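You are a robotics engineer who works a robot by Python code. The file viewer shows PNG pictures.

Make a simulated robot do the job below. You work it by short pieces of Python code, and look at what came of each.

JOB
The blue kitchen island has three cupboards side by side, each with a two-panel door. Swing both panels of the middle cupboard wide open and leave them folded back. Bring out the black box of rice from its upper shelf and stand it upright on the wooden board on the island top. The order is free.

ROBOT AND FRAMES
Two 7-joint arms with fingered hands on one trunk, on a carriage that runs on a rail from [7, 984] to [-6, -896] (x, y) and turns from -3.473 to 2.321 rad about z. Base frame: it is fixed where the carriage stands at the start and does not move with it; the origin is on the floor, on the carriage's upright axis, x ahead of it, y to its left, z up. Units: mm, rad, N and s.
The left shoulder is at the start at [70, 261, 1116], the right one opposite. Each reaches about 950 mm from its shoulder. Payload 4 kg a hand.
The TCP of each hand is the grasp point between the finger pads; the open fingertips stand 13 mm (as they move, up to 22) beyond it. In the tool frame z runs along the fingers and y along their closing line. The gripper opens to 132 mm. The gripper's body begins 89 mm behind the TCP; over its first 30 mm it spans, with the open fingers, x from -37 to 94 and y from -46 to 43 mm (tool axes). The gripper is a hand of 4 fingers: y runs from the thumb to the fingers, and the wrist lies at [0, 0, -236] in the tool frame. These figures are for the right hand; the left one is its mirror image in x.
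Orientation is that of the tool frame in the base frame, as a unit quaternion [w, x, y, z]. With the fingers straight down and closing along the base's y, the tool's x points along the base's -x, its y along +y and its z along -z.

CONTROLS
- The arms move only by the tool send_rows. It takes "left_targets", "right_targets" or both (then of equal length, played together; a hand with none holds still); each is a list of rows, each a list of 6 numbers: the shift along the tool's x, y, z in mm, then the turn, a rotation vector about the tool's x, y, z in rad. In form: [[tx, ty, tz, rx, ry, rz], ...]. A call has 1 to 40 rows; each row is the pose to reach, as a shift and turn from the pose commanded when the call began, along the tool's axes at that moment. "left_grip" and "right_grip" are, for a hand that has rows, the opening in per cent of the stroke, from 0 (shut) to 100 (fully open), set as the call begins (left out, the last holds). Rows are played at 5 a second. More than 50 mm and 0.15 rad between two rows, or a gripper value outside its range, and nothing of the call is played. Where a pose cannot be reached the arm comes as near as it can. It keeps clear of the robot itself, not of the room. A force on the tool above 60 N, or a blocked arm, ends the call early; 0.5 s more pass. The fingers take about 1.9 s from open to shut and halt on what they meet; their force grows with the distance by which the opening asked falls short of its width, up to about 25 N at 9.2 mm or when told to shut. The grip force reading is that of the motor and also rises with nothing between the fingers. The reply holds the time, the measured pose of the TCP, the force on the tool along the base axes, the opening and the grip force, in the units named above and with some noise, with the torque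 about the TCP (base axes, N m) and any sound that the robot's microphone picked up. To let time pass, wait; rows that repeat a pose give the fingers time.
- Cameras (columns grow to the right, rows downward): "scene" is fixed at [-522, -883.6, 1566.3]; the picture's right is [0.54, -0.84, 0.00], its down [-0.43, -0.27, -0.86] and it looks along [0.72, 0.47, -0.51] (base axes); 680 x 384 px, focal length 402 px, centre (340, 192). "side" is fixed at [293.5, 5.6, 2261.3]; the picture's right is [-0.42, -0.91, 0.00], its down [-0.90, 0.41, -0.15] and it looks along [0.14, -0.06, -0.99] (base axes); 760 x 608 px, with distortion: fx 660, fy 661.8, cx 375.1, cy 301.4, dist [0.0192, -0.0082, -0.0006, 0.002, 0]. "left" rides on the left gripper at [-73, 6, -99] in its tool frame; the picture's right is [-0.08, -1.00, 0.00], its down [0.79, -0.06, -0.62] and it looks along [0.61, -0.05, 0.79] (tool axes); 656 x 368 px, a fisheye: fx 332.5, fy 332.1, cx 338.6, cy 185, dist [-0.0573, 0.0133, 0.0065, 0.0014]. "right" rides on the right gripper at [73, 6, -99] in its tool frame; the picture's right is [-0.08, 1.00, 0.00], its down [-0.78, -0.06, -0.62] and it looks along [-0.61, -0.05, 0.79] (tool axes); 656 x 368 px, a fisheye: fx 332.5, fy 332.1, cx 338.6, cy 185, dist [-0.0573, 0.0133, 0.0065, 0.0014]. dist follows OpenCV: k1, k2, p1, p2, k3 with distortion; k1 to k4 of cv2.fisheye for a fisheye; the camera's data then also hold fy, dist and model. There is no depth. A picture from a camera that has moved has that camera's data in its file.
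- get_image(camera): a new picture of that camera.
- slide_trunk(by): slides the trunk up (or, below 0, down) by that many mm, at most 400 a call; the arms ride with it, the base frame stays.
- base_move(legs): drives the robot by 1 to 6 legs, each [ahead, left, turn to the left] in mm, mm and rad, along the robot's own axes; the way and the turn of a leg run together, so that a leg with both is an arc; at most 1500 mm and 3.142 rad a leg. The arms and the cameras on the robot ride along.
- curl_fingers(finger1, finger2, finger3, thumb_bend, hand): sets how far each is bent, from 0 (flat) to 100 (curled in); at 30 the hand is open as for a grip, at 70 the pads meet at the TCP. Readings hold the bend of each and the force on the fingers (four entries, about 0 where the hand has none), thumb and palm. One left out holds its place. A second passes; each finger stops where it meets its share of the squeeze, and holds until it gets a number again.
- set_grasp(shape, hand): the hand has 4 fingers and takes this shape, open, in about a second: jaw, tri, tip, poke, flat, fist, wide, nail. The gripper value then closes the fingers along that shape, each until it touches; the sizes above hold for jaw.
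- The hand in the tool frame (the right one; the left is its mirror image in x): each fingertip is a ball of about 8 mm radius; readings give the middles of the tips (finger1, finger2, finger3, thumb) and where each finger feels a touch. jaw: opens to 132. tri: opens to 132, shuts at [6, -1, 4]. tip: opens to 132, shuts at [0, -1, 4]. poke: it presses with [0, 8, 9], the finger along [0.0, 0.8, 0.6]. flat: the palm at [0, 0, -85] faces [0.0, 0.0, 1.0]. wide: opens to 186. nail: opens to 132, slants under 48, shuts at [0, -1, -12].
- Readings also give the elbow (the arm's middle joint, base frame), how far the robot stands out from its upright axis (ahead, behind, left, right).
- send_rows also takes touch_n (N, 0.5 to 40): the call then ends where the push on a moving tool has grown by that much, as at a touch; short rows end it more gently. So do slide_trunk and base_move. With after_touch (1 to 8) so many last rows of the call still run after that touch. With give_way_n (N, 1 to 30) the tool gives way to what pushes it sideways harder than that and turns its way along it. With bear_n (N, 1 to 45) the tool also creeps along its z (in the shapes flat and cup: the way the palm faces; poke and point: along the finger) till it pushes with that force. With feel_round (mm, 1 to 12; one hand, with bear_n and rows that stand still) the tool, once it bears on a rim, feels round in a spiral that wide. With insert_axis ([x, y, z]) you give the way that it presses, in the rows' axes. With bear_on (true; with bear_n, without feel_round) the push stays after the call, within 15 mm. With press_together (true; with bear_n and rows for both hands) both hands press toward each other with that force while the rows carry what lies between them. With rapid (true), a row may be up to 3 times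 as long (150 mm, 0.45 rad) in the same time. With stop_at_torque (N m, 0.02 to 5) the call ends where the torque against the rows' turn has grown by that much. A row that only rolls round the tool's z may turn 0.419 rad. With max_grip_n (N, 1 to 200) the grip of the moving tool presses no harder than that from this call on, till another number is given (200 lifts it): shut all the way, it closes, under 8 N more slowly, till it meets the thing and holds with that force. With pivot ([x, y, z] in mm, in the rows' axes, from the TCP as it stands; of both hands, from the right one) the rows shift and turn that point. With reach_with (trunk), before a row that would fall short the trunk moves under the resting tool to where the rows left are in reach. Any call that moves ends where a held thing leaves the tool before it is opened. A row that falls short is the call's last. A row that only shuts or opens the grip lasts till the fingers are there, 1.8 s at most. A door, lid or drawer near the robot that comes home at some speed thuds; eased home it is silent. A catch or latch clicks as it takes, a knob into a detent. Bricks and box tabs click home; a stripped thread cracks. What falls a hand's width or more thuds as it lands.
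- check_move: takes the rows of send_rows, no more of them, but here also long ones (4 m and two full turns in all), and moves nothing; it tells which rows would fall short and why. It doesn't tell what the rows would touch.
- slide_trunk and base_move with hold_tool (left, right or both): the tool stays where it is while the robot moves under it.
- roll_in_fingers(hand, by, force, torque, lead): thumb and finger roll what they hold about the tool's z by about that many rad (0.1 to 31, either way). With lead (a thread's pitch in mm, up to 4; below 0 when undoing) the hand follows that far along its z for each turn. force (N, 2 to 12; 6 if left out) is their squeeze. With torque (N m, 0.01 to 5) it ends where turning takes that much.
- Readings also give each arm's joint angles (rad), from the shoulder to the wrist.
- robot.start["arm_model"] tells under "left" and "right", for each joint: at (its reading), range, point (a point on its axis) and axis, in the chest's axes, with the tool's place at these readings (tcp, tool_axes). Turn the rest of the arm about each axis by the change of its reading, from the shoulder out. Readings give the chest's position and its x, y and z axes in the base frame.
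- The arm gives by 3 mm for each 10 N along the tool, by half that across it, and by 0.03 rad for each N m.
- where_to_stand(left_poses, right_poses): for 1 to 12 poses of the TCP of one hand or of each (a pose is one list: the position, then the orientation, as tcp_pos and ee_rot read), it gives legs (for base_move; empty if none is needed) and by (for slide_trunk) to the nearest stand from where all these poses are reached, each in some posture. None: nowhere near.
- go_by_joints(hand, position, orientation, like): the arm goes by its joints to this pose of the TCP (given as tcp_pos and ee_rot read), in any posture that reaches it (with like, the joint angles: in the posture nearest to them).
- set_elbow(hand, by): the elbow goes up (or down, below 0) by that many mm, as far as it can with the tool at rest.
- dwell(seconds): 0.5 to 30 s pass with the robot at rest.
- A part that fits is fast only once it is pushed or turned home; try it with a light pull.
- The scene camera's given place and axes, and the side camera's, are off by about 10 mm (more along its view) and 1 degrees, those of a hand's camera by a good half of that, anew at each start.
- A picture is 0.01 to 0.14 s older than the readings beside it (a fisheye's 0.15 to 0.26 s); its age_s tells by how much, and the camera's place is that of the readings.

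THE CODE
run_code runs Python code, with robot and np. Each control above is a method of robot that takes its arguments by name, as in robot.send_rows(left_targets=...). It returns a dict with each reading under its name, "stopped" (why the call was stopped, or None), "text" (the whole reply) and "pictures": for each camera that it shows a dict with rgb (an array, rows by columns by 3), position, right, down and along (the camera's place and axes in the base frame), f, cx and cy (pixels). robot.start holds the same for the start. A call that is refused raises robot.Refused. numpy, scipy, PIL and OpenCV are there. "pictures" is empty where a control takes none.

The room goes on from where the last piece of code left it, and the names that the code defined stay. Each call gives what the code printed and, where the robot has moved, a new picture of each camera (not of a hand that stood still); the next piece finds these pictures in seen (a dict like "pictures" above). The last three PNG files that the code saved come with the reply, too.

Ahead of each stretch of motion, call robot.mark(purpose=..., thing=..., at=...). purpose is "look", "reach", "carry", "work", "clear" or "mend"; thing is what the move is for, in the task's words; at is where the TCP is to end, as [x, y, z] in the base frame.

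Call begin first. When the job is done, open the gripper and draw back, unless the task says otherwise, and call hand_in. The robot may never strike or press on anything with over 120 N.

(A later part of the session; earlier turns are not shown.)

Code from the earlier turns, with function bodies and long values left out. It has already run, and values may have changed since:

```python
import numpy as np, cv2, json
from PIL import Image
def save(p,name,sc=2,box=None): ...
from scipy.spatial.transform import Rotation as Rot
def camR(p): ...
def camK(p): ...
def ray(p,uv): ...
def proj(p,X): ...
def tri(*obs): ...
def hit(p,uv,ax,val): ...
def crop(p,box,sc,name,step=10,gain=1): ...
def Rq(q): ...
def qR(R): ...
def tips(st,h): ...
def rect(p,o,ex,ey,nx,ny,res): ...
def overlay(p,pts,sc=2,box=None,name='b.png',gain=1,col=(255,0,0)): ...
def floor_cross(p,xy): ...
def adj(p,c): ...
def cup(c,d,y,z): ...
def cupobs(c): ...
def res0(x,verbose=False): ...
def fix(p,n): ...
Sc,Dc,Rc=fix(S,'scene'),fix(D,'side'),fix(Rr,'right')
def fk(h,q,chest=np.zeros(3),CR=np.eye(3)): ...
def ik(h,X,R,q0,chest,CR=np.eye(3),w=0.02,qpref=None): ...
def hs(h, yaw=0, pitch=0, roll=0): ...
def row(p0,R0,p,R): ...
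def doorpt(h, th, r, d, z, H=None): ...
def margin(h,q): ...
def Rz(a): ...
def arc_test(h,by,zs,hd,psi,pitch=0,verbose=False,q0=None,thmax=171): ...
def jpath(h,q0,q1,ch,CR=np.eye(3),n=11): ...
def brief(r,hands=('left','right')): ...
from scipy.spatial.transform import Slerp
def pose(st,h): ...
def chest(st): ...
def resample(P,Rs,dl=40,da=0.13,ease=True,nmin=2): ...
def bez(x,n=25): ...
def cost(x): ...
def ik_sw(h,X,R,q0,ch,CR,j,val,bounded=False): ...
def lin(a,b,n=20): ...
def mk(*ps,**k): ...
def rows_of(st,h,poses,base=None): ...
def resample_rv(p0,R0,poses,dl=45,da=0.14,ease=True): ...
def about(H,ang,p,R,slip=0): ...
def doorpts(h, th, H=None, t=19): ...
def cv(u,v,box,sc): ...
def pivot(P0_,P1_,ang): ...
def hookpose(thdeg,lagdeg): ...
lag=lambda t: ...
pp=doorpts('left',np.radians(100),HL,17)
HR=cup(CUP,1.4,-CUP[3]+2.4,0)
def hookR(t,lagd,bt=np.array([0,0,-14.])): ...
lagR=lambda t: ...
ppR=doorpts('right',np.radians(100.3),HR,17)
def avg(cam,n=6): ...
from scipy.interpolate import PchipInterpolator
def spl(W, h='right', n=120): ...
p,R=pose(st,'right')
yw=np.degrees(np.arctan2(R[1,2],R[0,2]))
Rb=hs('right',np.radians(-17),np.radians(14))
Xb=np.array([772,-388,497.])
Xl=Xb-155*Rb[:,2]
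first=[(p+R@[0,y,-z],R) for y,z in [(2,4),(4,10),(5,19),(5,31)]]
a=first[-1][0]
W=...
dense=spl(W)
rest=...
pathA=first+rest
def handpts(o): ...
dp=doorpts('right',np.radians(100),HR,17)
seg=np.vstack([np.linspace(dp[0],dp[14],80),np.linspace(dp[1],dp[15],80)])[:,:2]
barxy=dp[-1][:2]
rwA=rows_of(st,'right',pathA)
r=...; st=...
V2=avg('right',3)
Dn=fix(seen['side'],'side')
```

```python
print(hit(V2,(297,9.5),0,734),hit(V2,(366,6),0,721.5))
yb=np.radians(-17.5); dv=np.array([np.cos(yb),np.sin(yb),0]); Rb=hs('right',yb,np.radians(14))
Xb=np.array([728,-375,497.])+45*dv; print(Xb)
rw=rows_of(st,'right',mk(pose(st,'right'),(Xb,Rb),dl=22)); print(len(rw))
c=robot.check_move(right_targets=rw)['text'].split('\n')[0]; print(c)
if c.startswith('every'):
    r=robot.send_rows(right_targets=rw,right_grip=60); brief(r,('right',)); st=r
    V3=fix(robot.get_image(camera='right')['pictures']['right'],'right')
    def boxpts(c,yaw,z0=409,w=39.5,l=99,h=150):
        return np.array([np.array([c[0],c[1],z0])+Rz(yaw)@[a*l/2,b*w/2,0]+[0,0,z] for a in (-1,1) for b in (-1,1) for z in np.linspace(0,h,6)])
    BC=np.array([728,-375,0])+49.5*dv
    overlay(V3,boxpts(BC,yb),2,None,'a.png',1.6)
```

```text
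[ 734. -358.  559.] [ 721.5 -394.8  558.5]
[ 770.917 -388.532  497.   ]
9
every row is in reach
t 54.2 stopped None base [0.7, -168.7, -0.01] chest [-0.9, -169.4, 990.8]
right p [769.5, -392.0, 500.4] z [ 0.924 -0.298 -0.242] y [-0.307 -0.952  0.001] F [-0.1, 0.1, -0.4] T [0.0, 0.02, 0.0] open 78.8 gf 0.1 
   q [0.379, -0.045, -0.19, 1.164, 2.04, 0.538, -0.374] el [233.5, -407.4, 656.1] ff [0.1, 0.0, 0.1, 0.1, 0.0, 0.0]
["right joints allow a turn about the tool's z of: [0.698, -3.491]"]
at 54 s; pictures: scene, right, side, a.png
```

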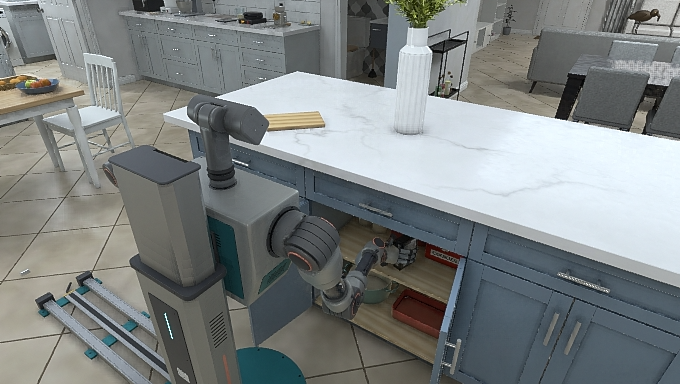

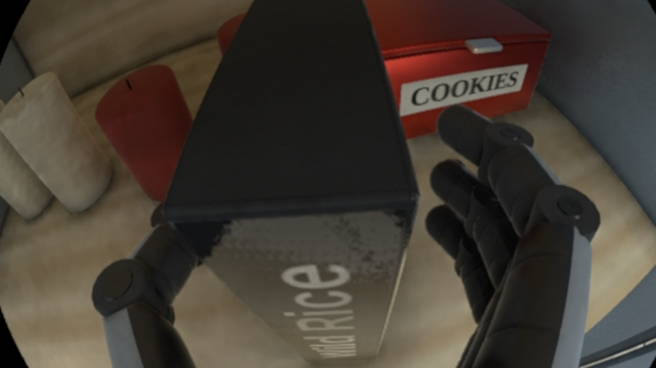

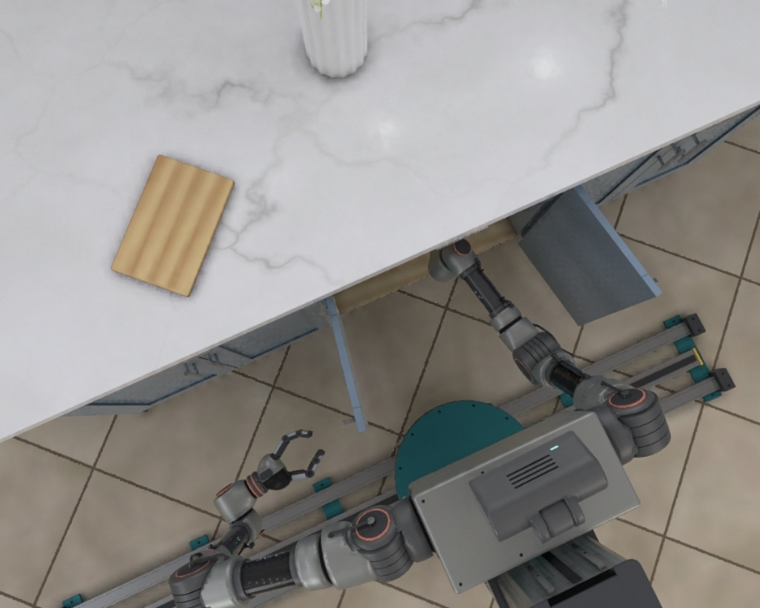

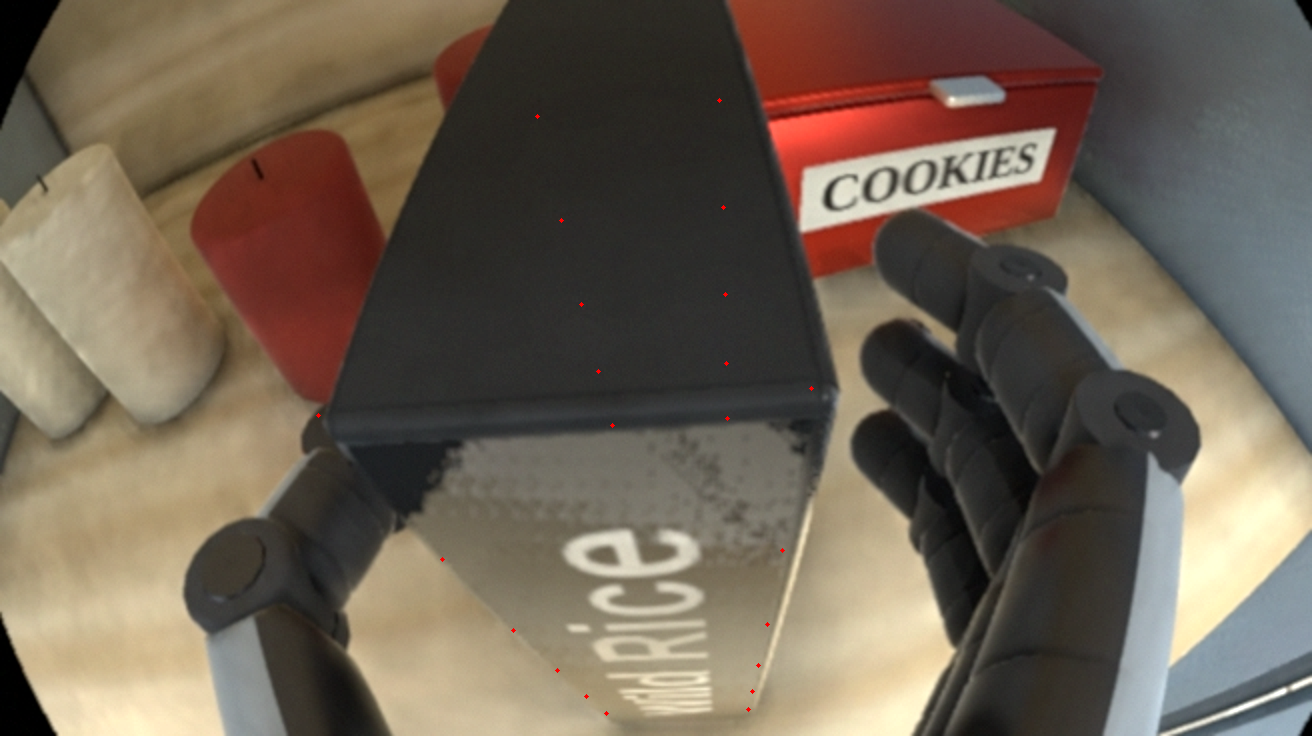

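```python
r=robot.send_rows(right_targets=[[0,-1.5,0,0,0,0]]*2,right_grip=0); brief(r,('right',)); st=r; print(r['right_fingertips'])
```

```text
t 55.1 stopped None base [0.7, -168.7, -0.01] chest [-0.8, -169.4, 990.8]
right p [770.1, -391.3, 500.4] z [ 0.924 -0.297 -0.243] y [-0.305 -0.952  0.002] F [0.7, -0.5, -0.7] T [-0.01, 0.02, -0.02] open 62.0 gf 0.2 
   q [0.382, -0.047, -0.19, 1.159, 2.039, 0.538, -0.372] el [233.8, -409.8, 656.9] ff [0.0, 0.0, 0.1, 0.0, 0.0, 0.1]
["right joints allow a turn about the tool's z of: [0.698, -3.491]"]
[[23.0, 38.0, 6.2], [-0.4, 37.9, 4.5], [-23.0, 39.9, 5.4], [1.0, -40.2, 4.9]]
at 55 s; pictures: scene, right, side
```

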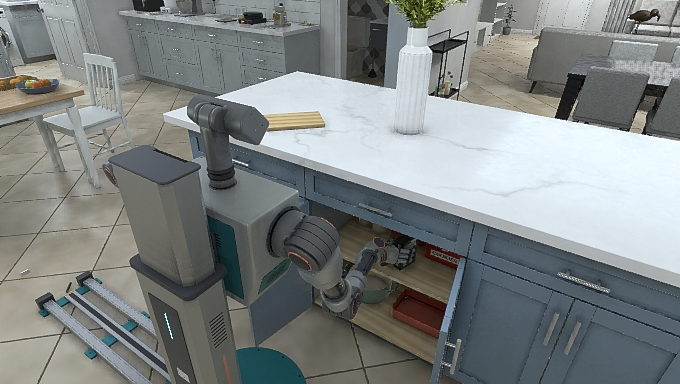

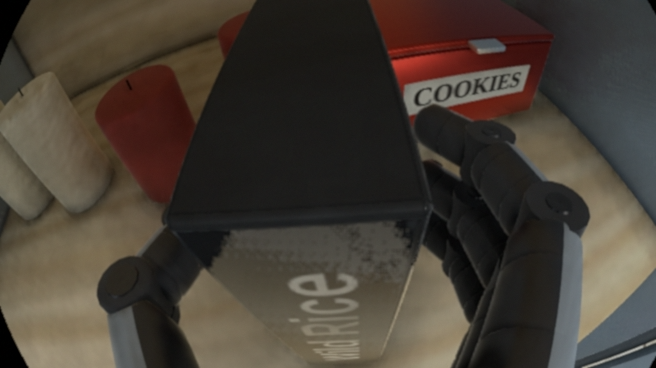

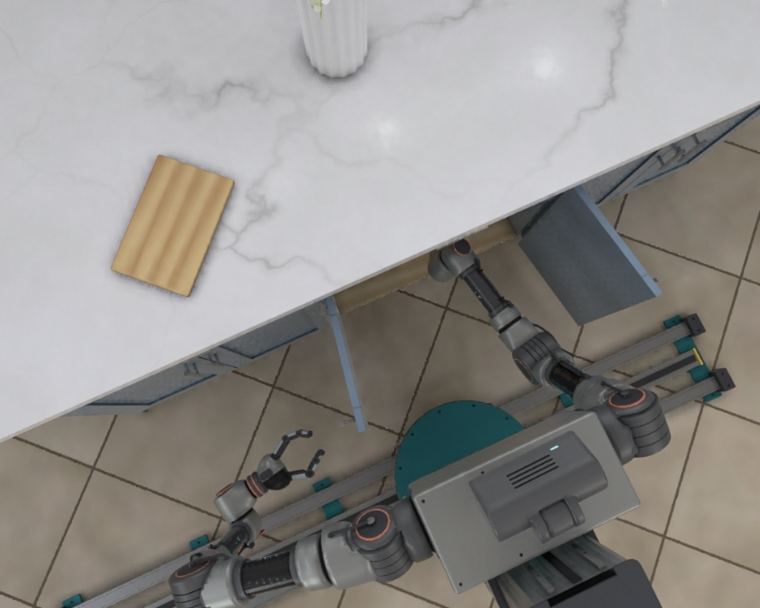

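```python
r=robot.dwell(seconds=0.8); brief(r,('right',)); st=r; print(r['right_fingertips'])
```

```text
t 56.7 stopped None base [0.7, -168.7, -0.01] chest [-0.7, -169.4, 990.8]
right p [770.2, -391.5, 500.2] z [ 0.924 -0.298 -0.242] y [-0.307 -0.952  0.001] F [0.4, -0.5, 0.3] T [0.02, -0.05, -0.03] open 34.2 gf 24.9 
   q [0.382, -0.047, -0.19, 1.159, 2.037, 0.538, -0.37] el [234.8, -408.7, 658.2] ff [7.9, 8.3, 7.8, 0.0, 23.7, 0.0]
[[22.9, 22.6, 5.1], [0.3, 23.2, 4.8], [-23.0, 24.3, 5.1], [0.6, -28.2, 3.6]]
at 57 s; pictures: scene, right, side
```

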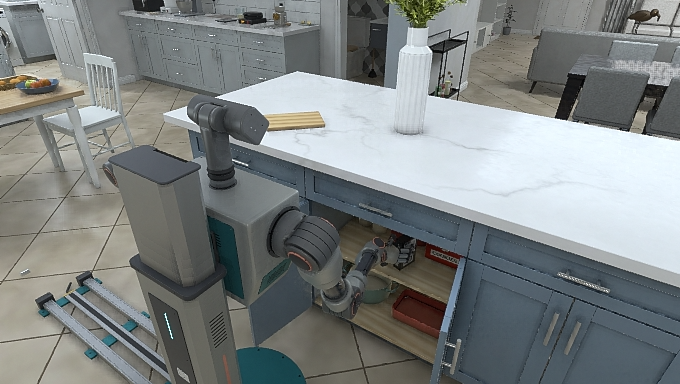

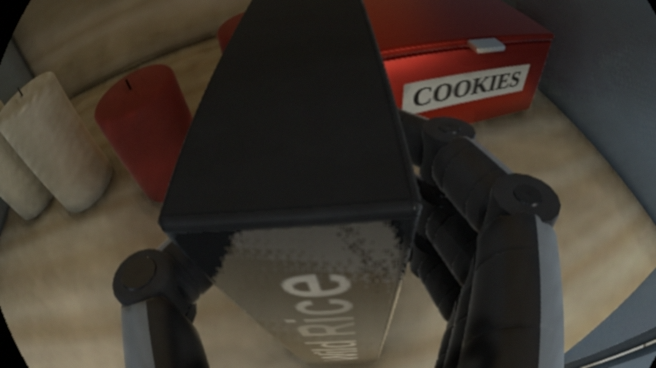

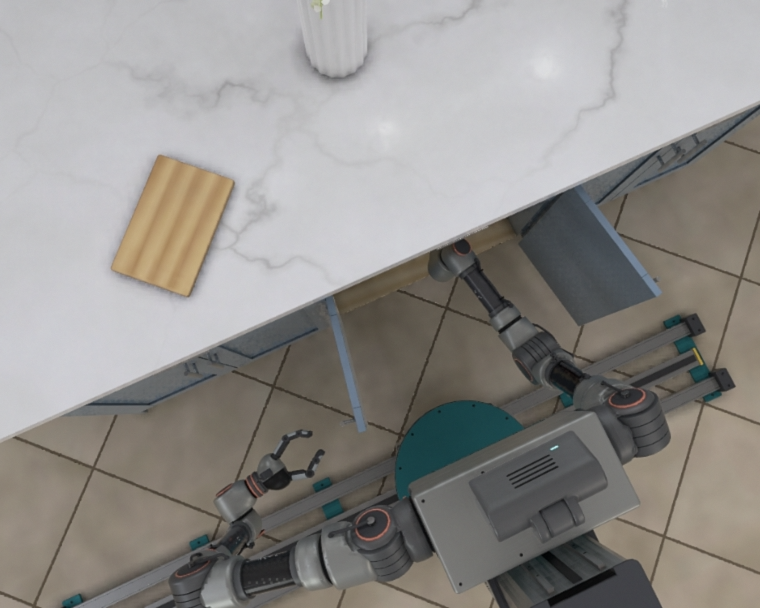

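```python
Dn=fix(seen['side'],'side'); Sn=fix(seen['scene'],'scene')
for zz in (255,):
    circ=np.array([[0.7+218*np.cos(a),-168.7+218*np.sin(a),zz] for a in np.linspace(-1.6,1.6,25)])
    a=overlay(Dn,np.vstack([circ,pp]),5,(330,380,540,520),None,1.4); b=overlay(Sn,np.vstack([circ,pp]),10,(225,314,330,384),None,1.4)
    Image.fromarray(np.vstack([a,b])).save('a.png')
print(st['stands out'],st['trunk travel left (down, up)'])
G0=pose(st,'right'); p,R=G0; yw=np.degrees(np.arctan2(R[1,2],R[0,2])); pt=np.degrees(-np.arcsin(R[2,2]))
W=[[*p,yw,pt],[p[0]-4,p[1]+1,p[2]+14,yw,pt],[p[0]-45,p[1]+12,p[2]+24,yw,pt],[610,-360,532,-8,pt],[490,-340,565,8,pt],[440,-325,635,18,pt],[432,-315,690,22,pt]]
dense=spl(W)
pathB=[dense[2],dense[4]]+resample([d[0] for d in dense[4:]],[d[1] for d in dense[4:]],dl=36,da=0.1)
print(len(pathB),[x[0].round().tolist() for x in pathB])
print(robot.check_move(right_targets=rows_of(st,'right',pathB))['text'].split('\n')[0])
# the move to the board, expressed relative to the present stand (trunk +375, base +340)
sh=np.array([2,340,375.])
W2=[[432,-315,690,22,pt],[620,-230,700,22,pt],[770,-135,690,22,pt],[798-2,217-340,1026-375,22,pt]]
print(robot.check_move(right_targets=rows_of(st,'right',pathB+[(np.array(w[:3]),hs('right',np.radians(w[3]),np.radians(w[4]))) for w in W2[1:]]))['text'].split('\n')[0])
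```

```text
[799.0, 218.0, 1364.0, 936.0] [-468.0, 472.0]
16 [[768.0, -391.0, 510.0], [765.0, -390.0, 515.0], [750.0, -386.0, 521.0], [718.0, -378.0, 525.0], [686.0, -372.0, 527.0], [653.0, -367.0, 529.0], [620.0, -362.0, 531.0], [587.0, -356.0, 535.0], [555.0, -351.0, 541.0], [523.0, -346.0, 550.0], [493.0, -341.0, 563.0], [468.0, -335.0, 584.0], [450.0, -330.0, 611.0], [438.0, -324.0, 641.0], [433.0, -318.0, 674.0], [432.0, -315.0, 690.0]]
right hand would fall short: row 15, 16 (row 15: joint 4, 5 at its end (1 is at the shoulder); short by 4.0 mm and 0.0 rad; another posture of the arm reaches the last pose; with reach_with the robot looks for a place from which the rows are in reach)
right hand would fall short: row 15, 16, 17, 18, 19 (row 15: joint 4, 5 at its end (1 is at the shoulder); short by 4.0 mm and 0.0 rad; another posture of the arm reaches the last pose; with reach_with the robot looks for a place from which the rows are in reach)
at 57 s; pictures: scene, side, a.png
```

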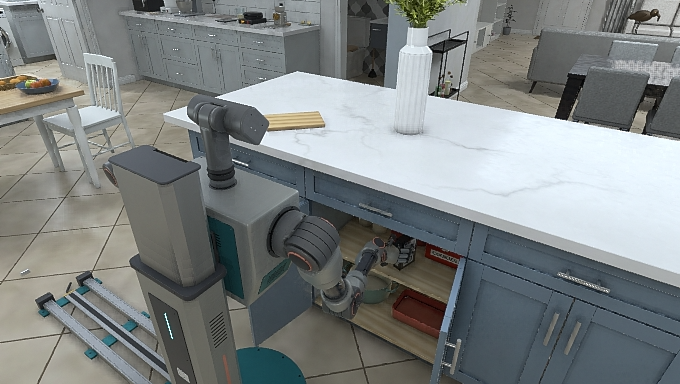

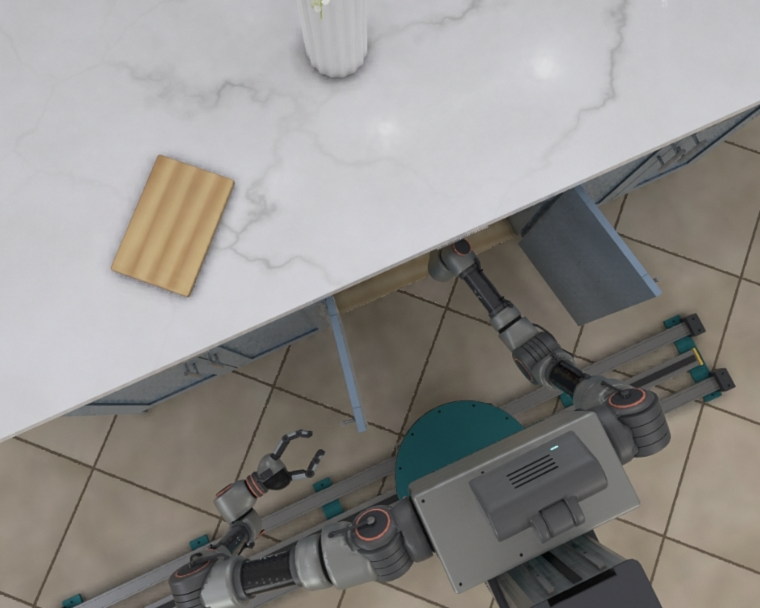

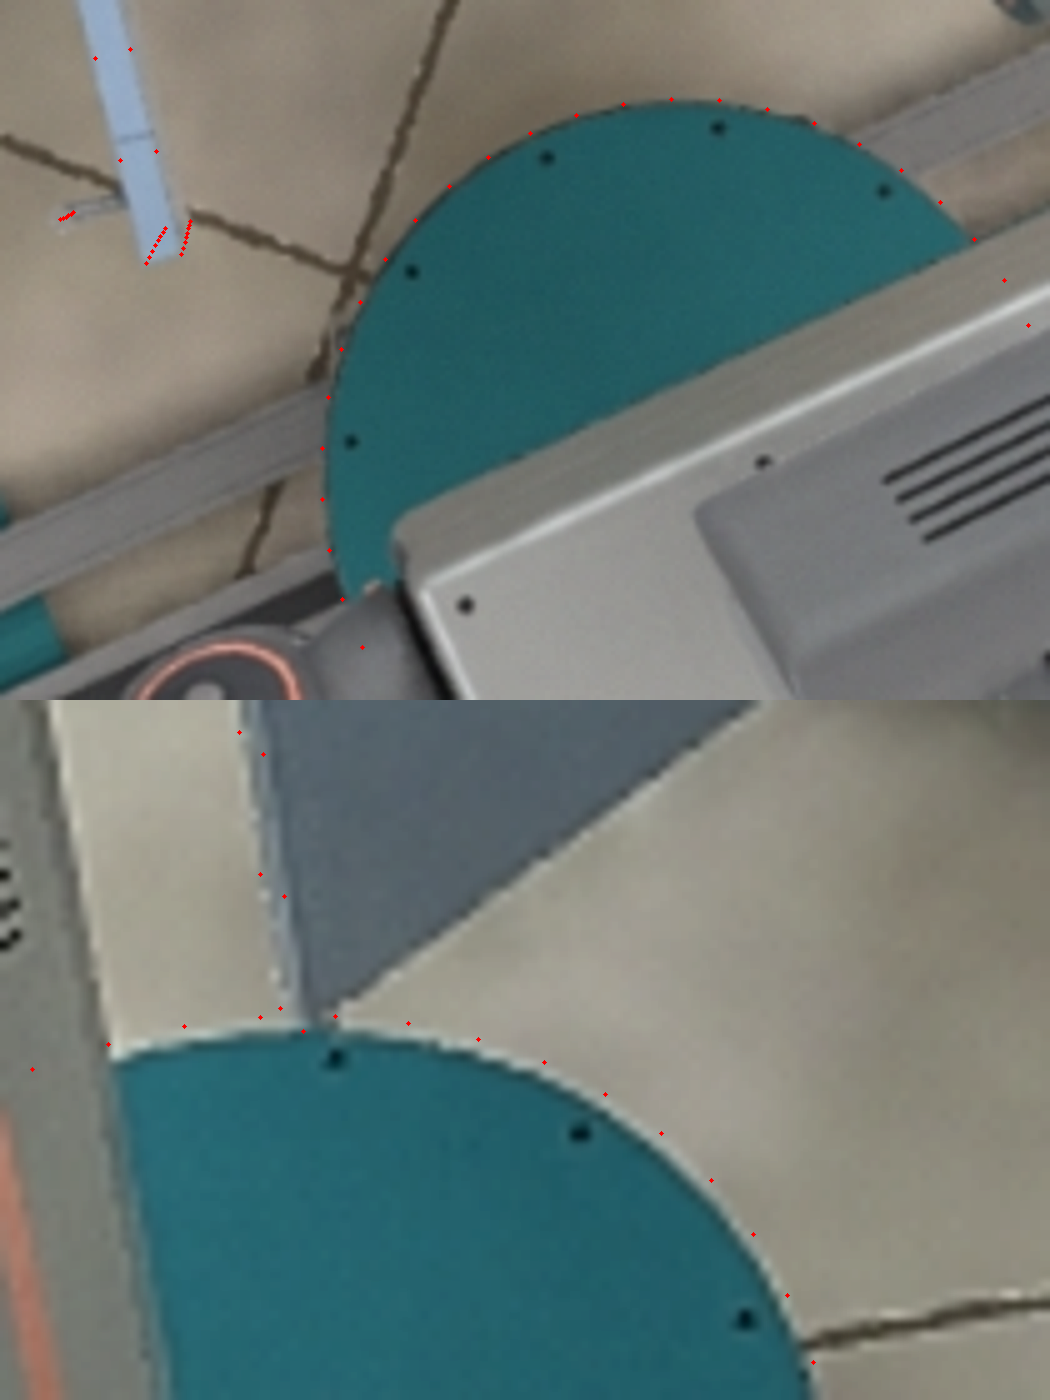

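```python
def PW(w): return (np.array(w[:3],float),hs('right',np.radians(w[3]),np.radians(w[4])))
best={}
for ye,yend,zend,by in [(-10,-270,645,330),(-17,-290,640,380),(-5,-270,640,280),(0,-260,630,250)]:
    W=[[*p,yw,pt],[p[0]-4,p[1]+1,p[2]+14,yw,pt],[p[0]-45,p[1]+13,p[2]+24,yw,pt],[610,-342,532,(yw*2+ye)/3,pt],[495,-305,562,(yw+ye)/2,pt],[450,yend-8,605,ye,pt],[440,yend,zend,ye,pt]]
    dense=spl(W)
    pB=[dense[2],dense[4]]+resample([d[0] for d in dense[4:]],[d[1] for d in dense[4:]],dl=36,da=0.1); best[ye]=pB
    dy=by+169
    W2=[[600,(yend+217-dy)/2,665,ye,pt],[780,217-dy,660,ye,pt],[798,217-dy,626,ye,pt]]
    print(ye,robot.check_move(right_targets=rows_of(st,'right',pB+[PW(w) for w in W2]))['text'].split('\n')[0][:200])
    q=np.array(st['right_joint angles'])
    for k,(X,R_) in enumerate(pB+[PW(w) for w in W2]):
        q,e=ik('right',X,R_,q,*chest(st),w=0.01)
        if k>=len(pB)-1: print('   ',q.round(2),round(e,1),fk('right',q,*chest(st))[2][3].round())
```

```text
-10 every row is in reach
    [-0.46 -0.01 -0.56  2.37  2.1   0.85 -0.84] 0.0 [ -72. -410.  645.]
    [-0.01 -0.04 -0.41  2.09  2.41  0.93 -0.97] 0.0 [  94. -402.  619.]
    [ 0.43 -0.09 -0.29  1.5   2.48  0.78 -0.9 ] 0.0 [ 250. -390.  667.]
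    [ 0.47 -0.11 -0.27  1.35  2.4   0.68 -0.8 ] 0.0 [ 261. -384.  674.]
-17 every row is in reach
    [-0.48 -0.08 -0.55  2.35  1.97  0.88 -0.77] 0.0 [ -79. -384.  650.]
    [-0.03 -0.08 -0.36  2.1   2.31  0.96 -0.94] 0.0 [  87. -388.  620.]
    [ 0.42 -0.09 -0.23  1.52  2.4   0.82 -0.86] 0.0 [ 247. -390.  665.]
    [ 0.46 -0.11 -0.21  1.37  2.32  0.73 -0.75] 0.0 [ 258. -386.  672.]
-5 every row is in reach
    [-0.43  0.08 -0.54  2.38  2.22  0.83 -0.86] 0.0 [ -65. -445.  641.]
    [ 0.02 -0.01 -0.45  2.08  2.48  0.92 -0.99] 0.0 [ 102. -415.  619.]
    [ 0.46 -0.11 -0.35  1.45  2.51  0.75 -0.9 ] 0.0 [ 258. -380.  673.]
    [ 0.49 -0.13 -0.33  1.3   2.43  0.65 -0.81] 0.0 [ 268. -373.  680.]
0 every row is in reach
    [-0.41  0.15 -0.55  2.36  2.3   0.8  -0.86] 0.0 [ -55. -471.  640.]
    [ 0.05  0.04 -0.48  2.06  2.56  0.91 -1.  ] 0.0 [ 114. -432.  620.]
    [ 0.48 -0.09 -0.41  1.42  2.59  0.72 -0.92] 0.0 [ 266. -386.  677.]
    [ 0.52 -0.12 -0.38  1.27  2.51  0.61 -0.84] 0.0 [ 275. -377.  684.]
at 57 s; pictures: scene, side
```

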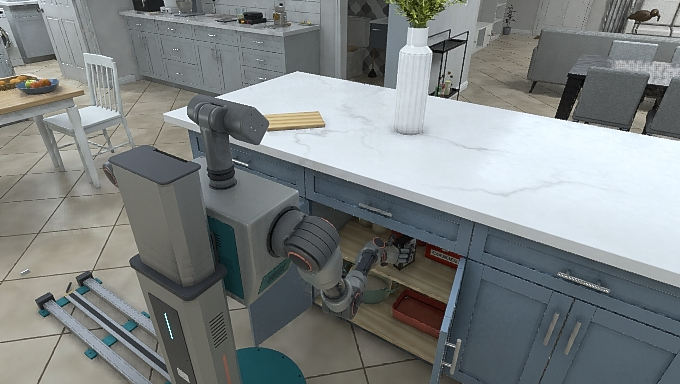

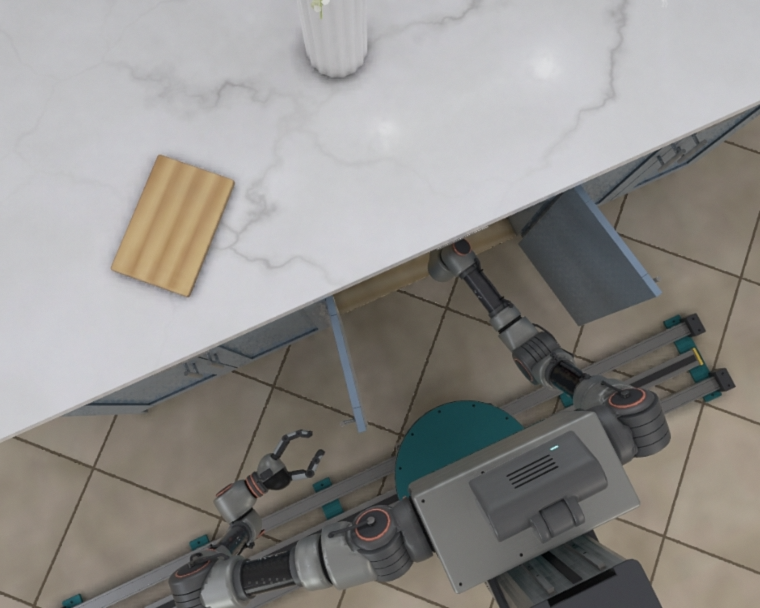

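```python
robot.mark(purpose='carry',thing='black box of rice',at=[798,217,1026])
r=robot.send_rows(right_targets=rows_of(st,'right',best[-10])); brief(r,('right',)); st=r; print(r['right_fingertips'],r['stands out'])
```

```text
t 60.1 stopped None base [0.7, -168.7, -0.01] chest [-0.7, -169.4, 990.5]
right p [439.6, -269.7, 644.6] z [ 0.955 -0.173 -0.242] y [-0.179 -0.984 -0.001] F [0.0, -0.2, -2.3] T [0.01, 0.03, 0.01] open 34.2 gf 25.1 
   q [-0.463, -0.023, -0.555, 2.367, 2.1, 0.841, -0.85] el [-73.1, -404.4, 644.7] ff [7.7, 8.2, 7.8, 0.1, 23.9, 0.0]
["right joints allow a turn about the tool's z of: [0.524, -2.793]"]
[[22.9, 22.6, 5.1], [0.3, 23.2, 4.8], [-23.0, 24.3, 5.1], [0.6, -28.2, 3.6]] [465.0, 219.0, 1364.0, 936.0]
at 60 s; pictures: scene, right, side
```

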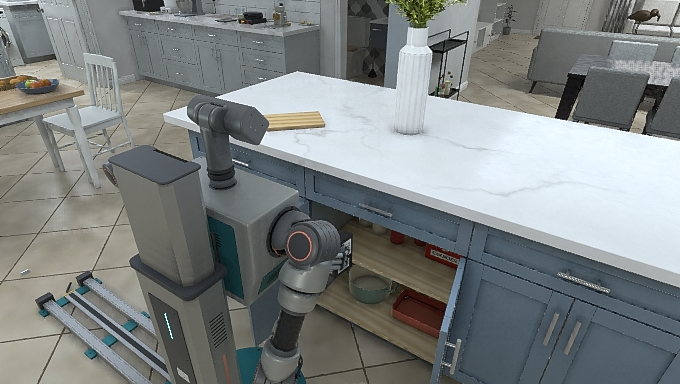

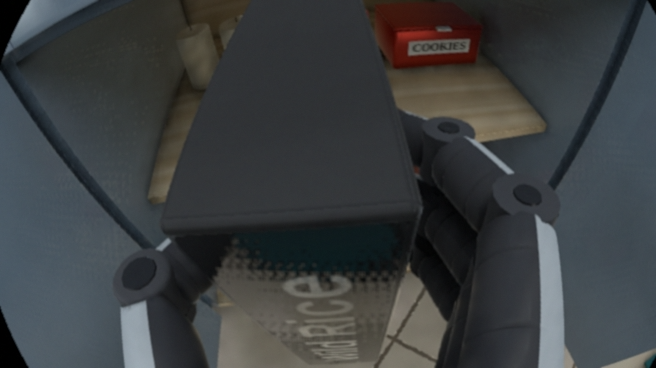

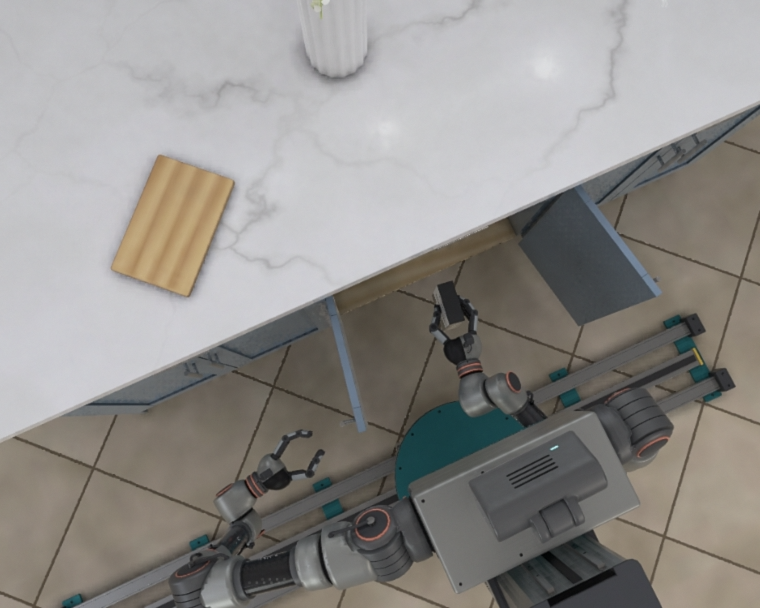

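```python
r=robot.slide_trunk(by=400); brief(r); st=r
if r['stopped'] is None and r['right_opening']>30:
    r=robot.base_move(legs=[[0,500,0]]); brief(r); st=r
```

```text
t 65.5 stopped None base [0.7, -168.7, -0.01] chest [-2.2, -169.3, 1389.6]
left p [277.2, 176.3, 985.5] z [ 0.183 -0.983 -0.001] y [0.983 0.183 0.006] F [-0.1, 0.5, 0.1] T [-0.02, 0.01, 0.01] open 35.3 gf 0.0 
   q [0.675, 1.377, -2.087, 1.66, 0.291, 1.292, 1.656] el [124.8, 449.5, 1304.4] ff [0.0, 0.0, 0.0, 0.1, 0.0, 0.0]
right p [440.1, -268.1, 1045.0] z [ 0.955 -0.171 -0.241] y [-0.176 -0.984 -0.001] F [0.3, -0.9, -2.8] T [0.01, 0.01, 0.01] open 34.2 gf 25.1 
   q [-0.463, -0.023, -0.557, 2.365, 2.094, 0.84, -0.843] el [-76.6, -408.0, 1046.8] ff [7.7, 8.3, 7.8, 0.0, 23.7, 0.1]
t 68.6 stopped None base [-0.8, 330.6, 0.003] chest [2.6, 330.0, 1390.2]
left p [278.6, 677.8, 986.1] z [ 0.189 -0.982 -0.002] y [0.982 0.189 0.004] F [0.2, -0.6, -0.2] T [0.04, -0.04, -0.04] open 35.3 gf 0.0 
   q [0.675, 1.377, -2.087, 1.66, 0.291, 1.292, 1.656] el [119.9, 953.2, 1302.9] ff [0.0, 0.1, 0.1, 0.1, 0.0, 0.1]
right p [445.3, 234.2, 1044.0] z [ 0.957 -0.161 -0.241] y [-0.167 -0.986 -0.004] F [0.0, -0.3, -2.8] T [0.02, 0.0, 0.02] open 34.2 gf 25.0 
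   q [-0.463, -0.023, -0.555, 2.365, 2.096, 0.841, -0.843] el [-70.2, 92.2, 1043.8] ff [7.7, 8.7, 7.8, 0.0, 24.1, 0.1]
at 69 s; pictures: scene, right, left, side
```

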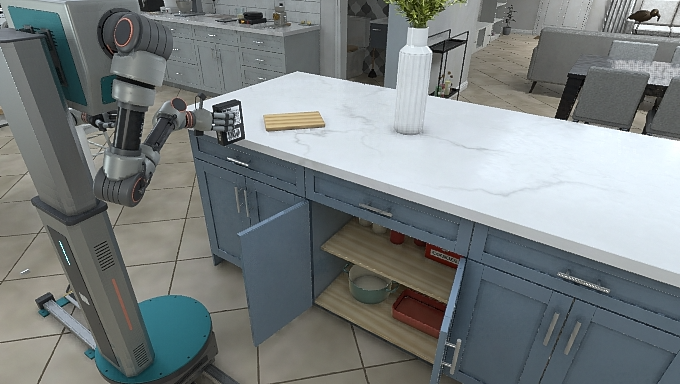

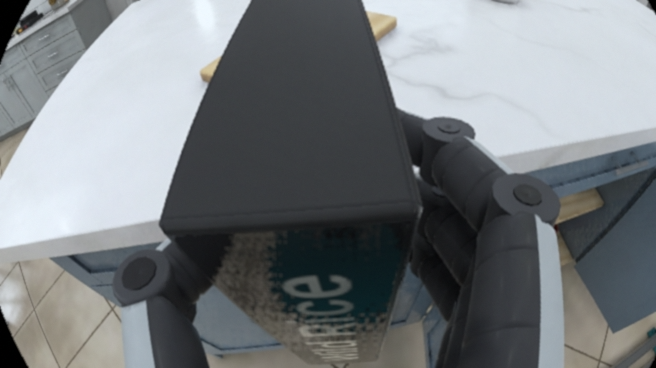

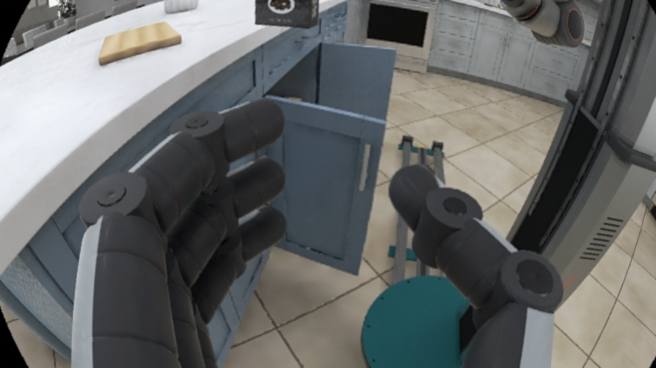

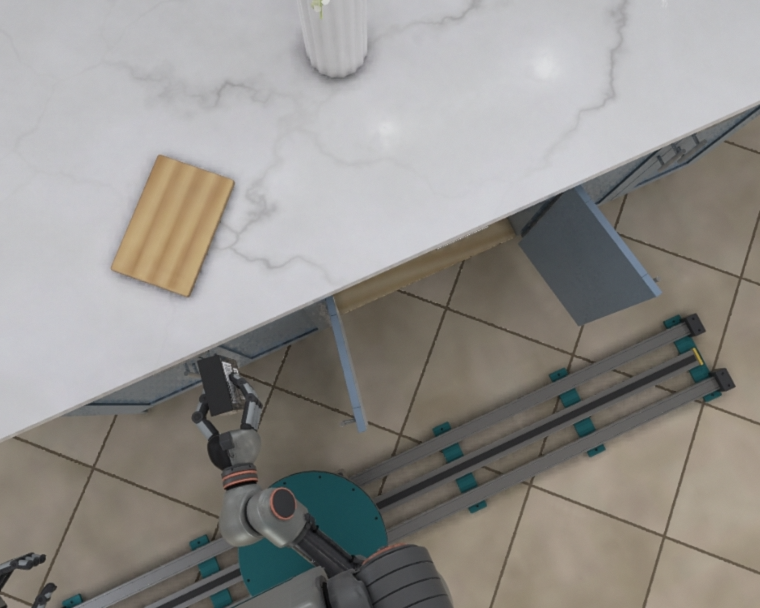

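```python
Ln=fix(seen['left'],'left'); Vn=fix(seen['right'],'right'); Dn=fix(seen['side'],'side'); Sn=fix(seen['scene'],'scene')
BD=np.array([hit(Dc,uv,2,935) for uv in [(158,153.5),(234.5,180),(188.5,296.5),(109.5,269)]]); print(BD,BD.mean(0))
BD2=BD-[0,0,18]
p,R=pose(st,'right'); Tb=(boxpts(BC,yb)-G0[0])@G0[1]; held=p+Tb@R.T
a=overlay(Ln,np.vstack([BD,BD2,held]),5,(80,0,340,80),None); b=overlay(Vn,np.vstack([BD,BD2]),5,(170,0,430,100),None); c=overlay(Sn,np.vstack([BD,BD2,held]),10,(205,90,335,150),None)
Image.fromarray(np.vstack([a,b,c])).save('a.png')
```

```text
[[958.7 191.1 935. ]
 [838.9  68.6 935. ]
 [652.4 248.8 935. ]
 [772.  372.6 935. ]] [805.5   220.275 935.   ]
at 69 s; pictures: a.png
```

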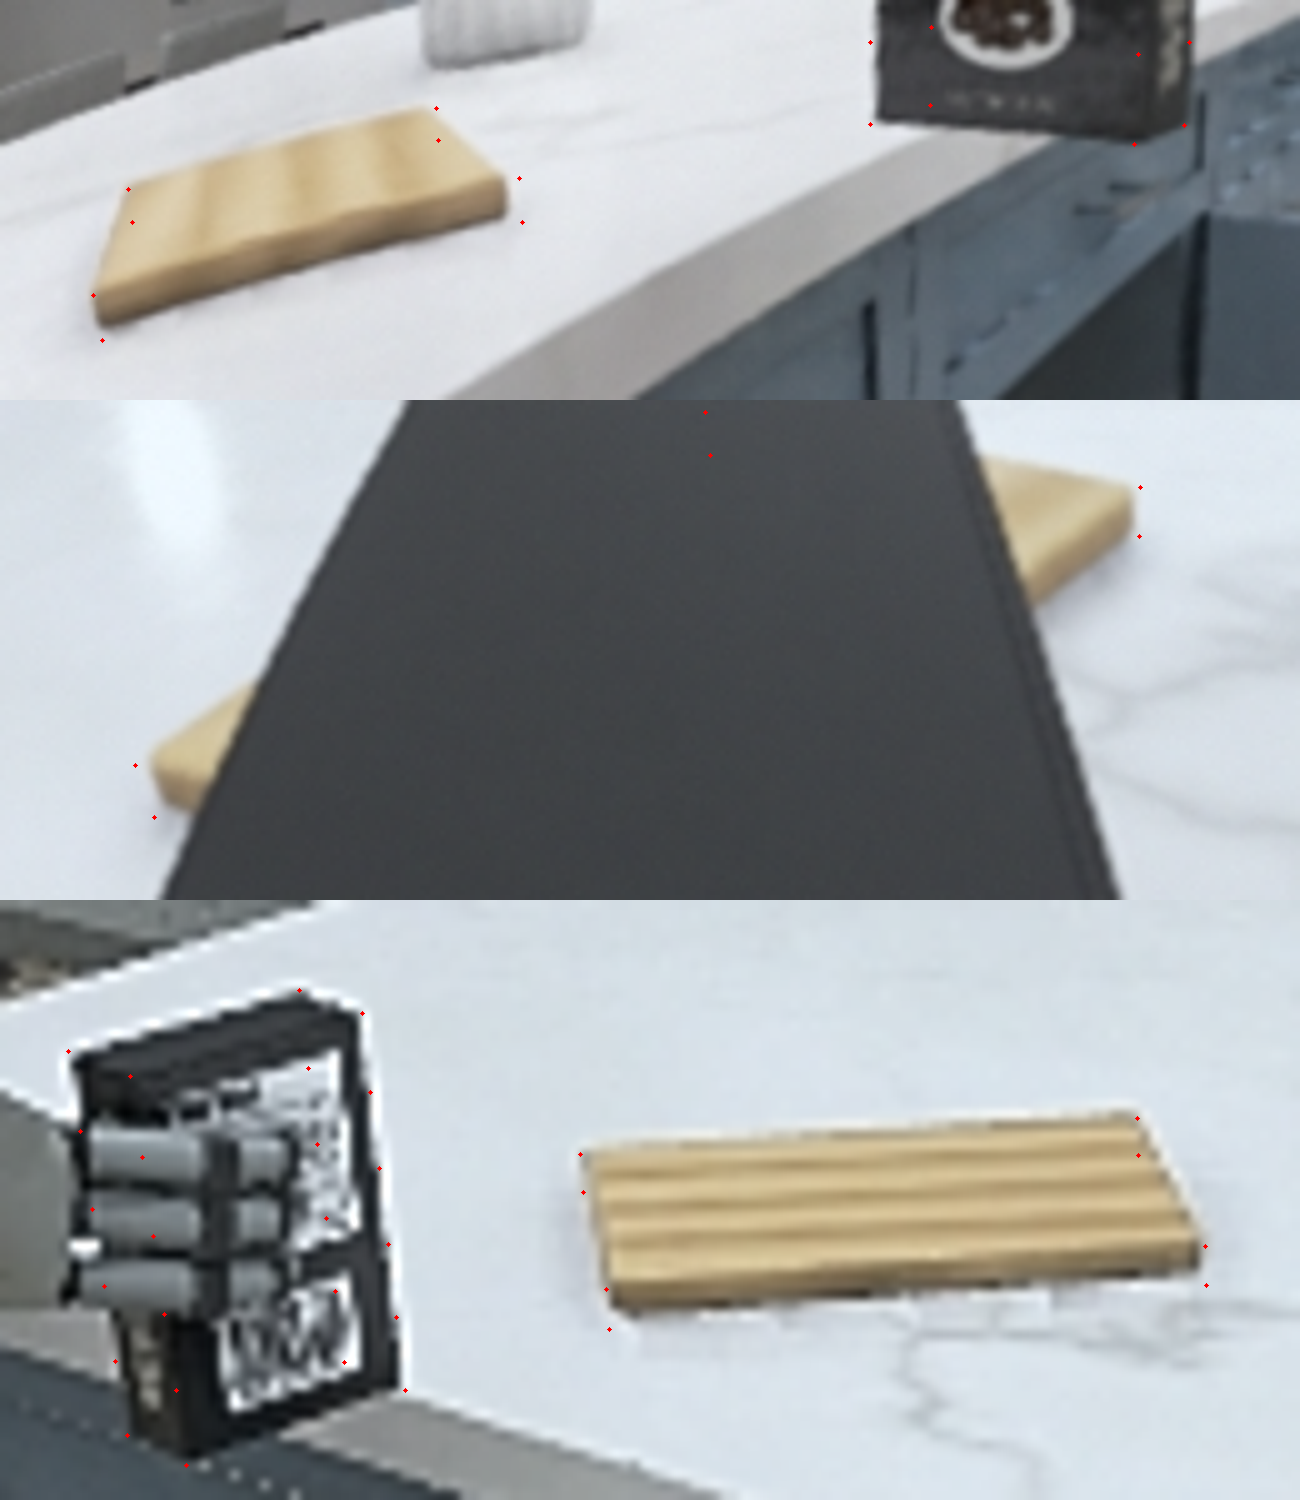

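```python
p,R=pose(st,'right'); Rt=Rz(np.radians(-10-yw))@G0[1]
W=np.array([p,[520,232,1062],[650,226,1070],[765,222,1064],[797,221,1050],[800,221,1037]])
d=np.r_[0,np.cumsum(np.linalg.norm(np.diff(W,axis=0),axis=1))]; f=PchipInterpolator(d,W)
ss=np.array([.03,.1,.2,.31,.42,.53,.64,.74,.83,.9,.955,.985,1])*d[-1]
sl=Slerp([0,1],Rot.from_matrix([R,Rt]))
pC=[(f(x),sl(x/d[-1]).as_matrix()) for x in ss]
pD=[(np.array([800,221,z]),Rt) for z in np.arange(1034,1015,-2.5)]
c=robot.check_move(right_targets=rows_of(st,'right',pC+pD))['text'].split('\n')[0]; print(c)
if c.startswith('every'):
    r=robot.send_rows(right_targets=rows_of(st,'right',pC)); brief(r,('right',)); st=r
    if r['stopped'] is None:
        p,R=pose(st,'right')
        r=robot.send_rows(right_targets=[[*map(float,R.T@[0,0,-z]),0,0,0] for z in np.arange(2.5,23,2.5)],touch_n=3.5); brief(r,('right',)); st=r
```

```text
every row is in reach
t 72.2 stopped None base [2.7, 331.8, 0.004] chest [3.8, 331.3, 1389.5]
right p [799.9, 223.1, 1038.7] z [ 0.957 -0.164 -0.241] y [-0.169 -0.986 -0.001] F [-0.5, 0.3, -3.1] T [-0.03, 0.03, 0.0] open 34.2 gf 25.0 
   q [0.456, -0.106, -0.264, 1.398, 2.431, 0.705, -0.85] el [258.2, 120.2, 1070.9] ff [7.8, 8.4, 7.8, 0.1, 24.1, 0.1]
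["right joints allow a turn about the tool's z of: [0.175, -2.967]"]
t 73.8 stopped stopped in row 6 (right hand): the force on the tool changed by as much as was asked; the commanded pose now lies on the row's line, as far along as the tool got base [2.7, 331.8, 0.004] chest [3.5, 331.4, 1389.4]
right p [801.0, 222.0, 1029.5] z [ 0.957 -0.164 -0.241] y [-0.169 -0.986 -0.001] F [0.7, 0.2, -1.5] T [0.0, 0.04, 0.0] open 33.7 gf 24.8 
   q [0.454, -0.106, -0.26, 1.379, 2.416, 0.688, -0.831] el [262.6, 120.2, 1073.1] ff [8.0, 8.6, 8.0, 0.1, 24.7, 0.0]
["right joints allow a turn about the tool's z of: [0.349, -2.967]", "stopped in row 6 (right hand): the force on the tool changed by as much as was asked; the commanded pose now lies on the row's line, as far along as the tool got"]
at 74 s; pictures: scene, right, left, side
```

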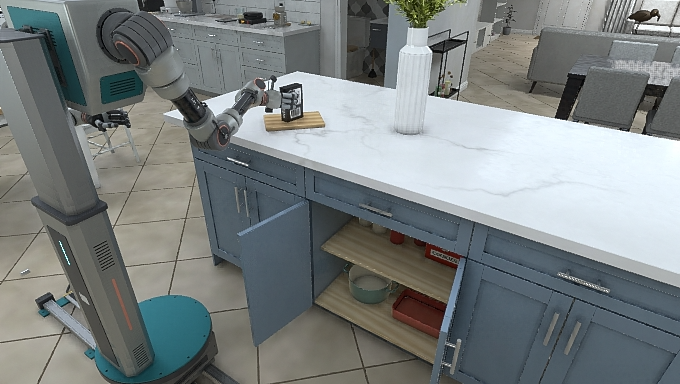

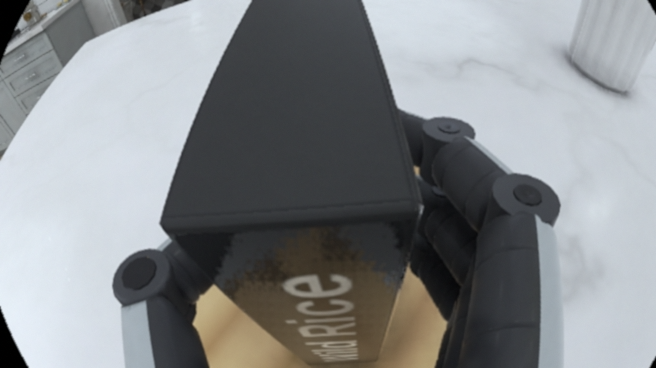

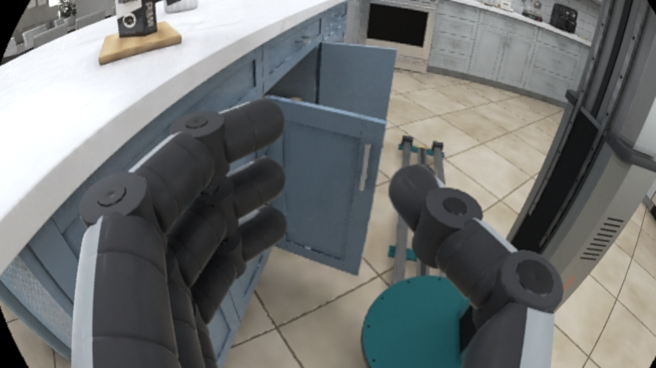

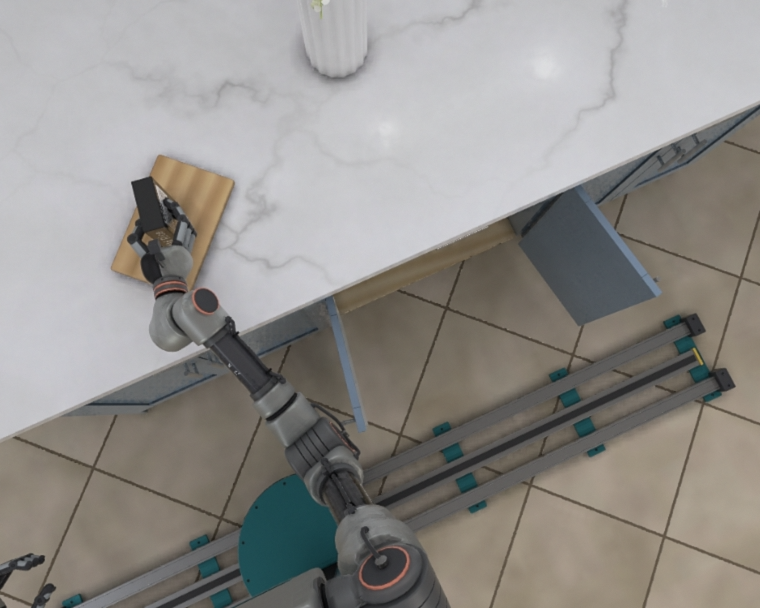

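```python
p,R=pose(st,'right'); dh=np.array([R[0,2],R[1,2],0]); dh/=np.linalg.norm(dh)
end=p-300*dh+[0,0,35]
robot.mark(purpose='clear',thing='black box of rice',at=end.round().tolist())
r=robot.send_rows(right_targets=[[0]*6],right_grip=68); brief(r,('right',)); st=r
if r['right_opening']>75:
    rw=[[*map(float,R.T@(-x*dh+[0,0,35*x/300])),0,0,0] for x in (12,36,70,110,152,194,234,268,290,300)]
    c=robot.check_move(right_targets=rw)['text'].split('\n')[0]; print(c)
    if c.startswith('every'):
        r=robot.send_rows(right_targets=rw); brief(r); st=r
```

```text
t 76.0 stopped None base [2.7, 331.8, 0.004] chest [3.3, 331.5, 1389.5]
right p [800.9, 221.9, 1029.5] z [ 0.957 -0.164 -0.241] y [-0.169 -0.986 -0.001] F [0.1, 0.4, -0.3] T [0.0, -0.01, -0.01] open 88.5 gf 0.0 
   q [0.454, -0.108, -0.26, 1.379, 2.414, 0.686, -0.829] el [262.6, 120.2, 1073.1] ff [0.0, 0.1, 0.0, 0.0, 0.1, 0.0]
["right joints allow a turn about the tool's z of: [0.349, -2.967]"]
every row is in reach
t 78.5 stopped None base [2.7, 331.8, 0.004] chest [3.4, 331.4, 1389.2]
left p [278.4, 680.7, 986.0] z [ 0.188 -0.982 -0.001] y [0.982 0.188 0.005] F [-0.6, -0.8, 0.3] T [0.01, -0.01, 0.0] open 35.3 gf 0.2 
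   q [0.677, 1.379, -2.087, 1.662, 0.291, 1.292, 1.658] el [119.4, 956.4, 1304.1] ff [0.1, 0.1, 0.0, 0.1, 0.1, 0.0]
right p [503.6, 273.6, 1062.3] z [ 0.957 -0.169 -0.238] y [-0.173 -0.985  0.004] F [0.2, 0.1, -0.5] T [0.03, 0.01, 0.03] open 88.6 gf 0.0 
   q [-0.26, -0.113, -0.583, 2.243, 2.128, 0.937, -0.916] el [3.2, 129.3, 1027.4] ff [0.0, 0.0, 0.0, 0.0, 0.0, 0.0]
["right joints allow a turn about the tool's z of: [0.0, -2.967]"]
at 78 s; pictures: scene, right, side
```

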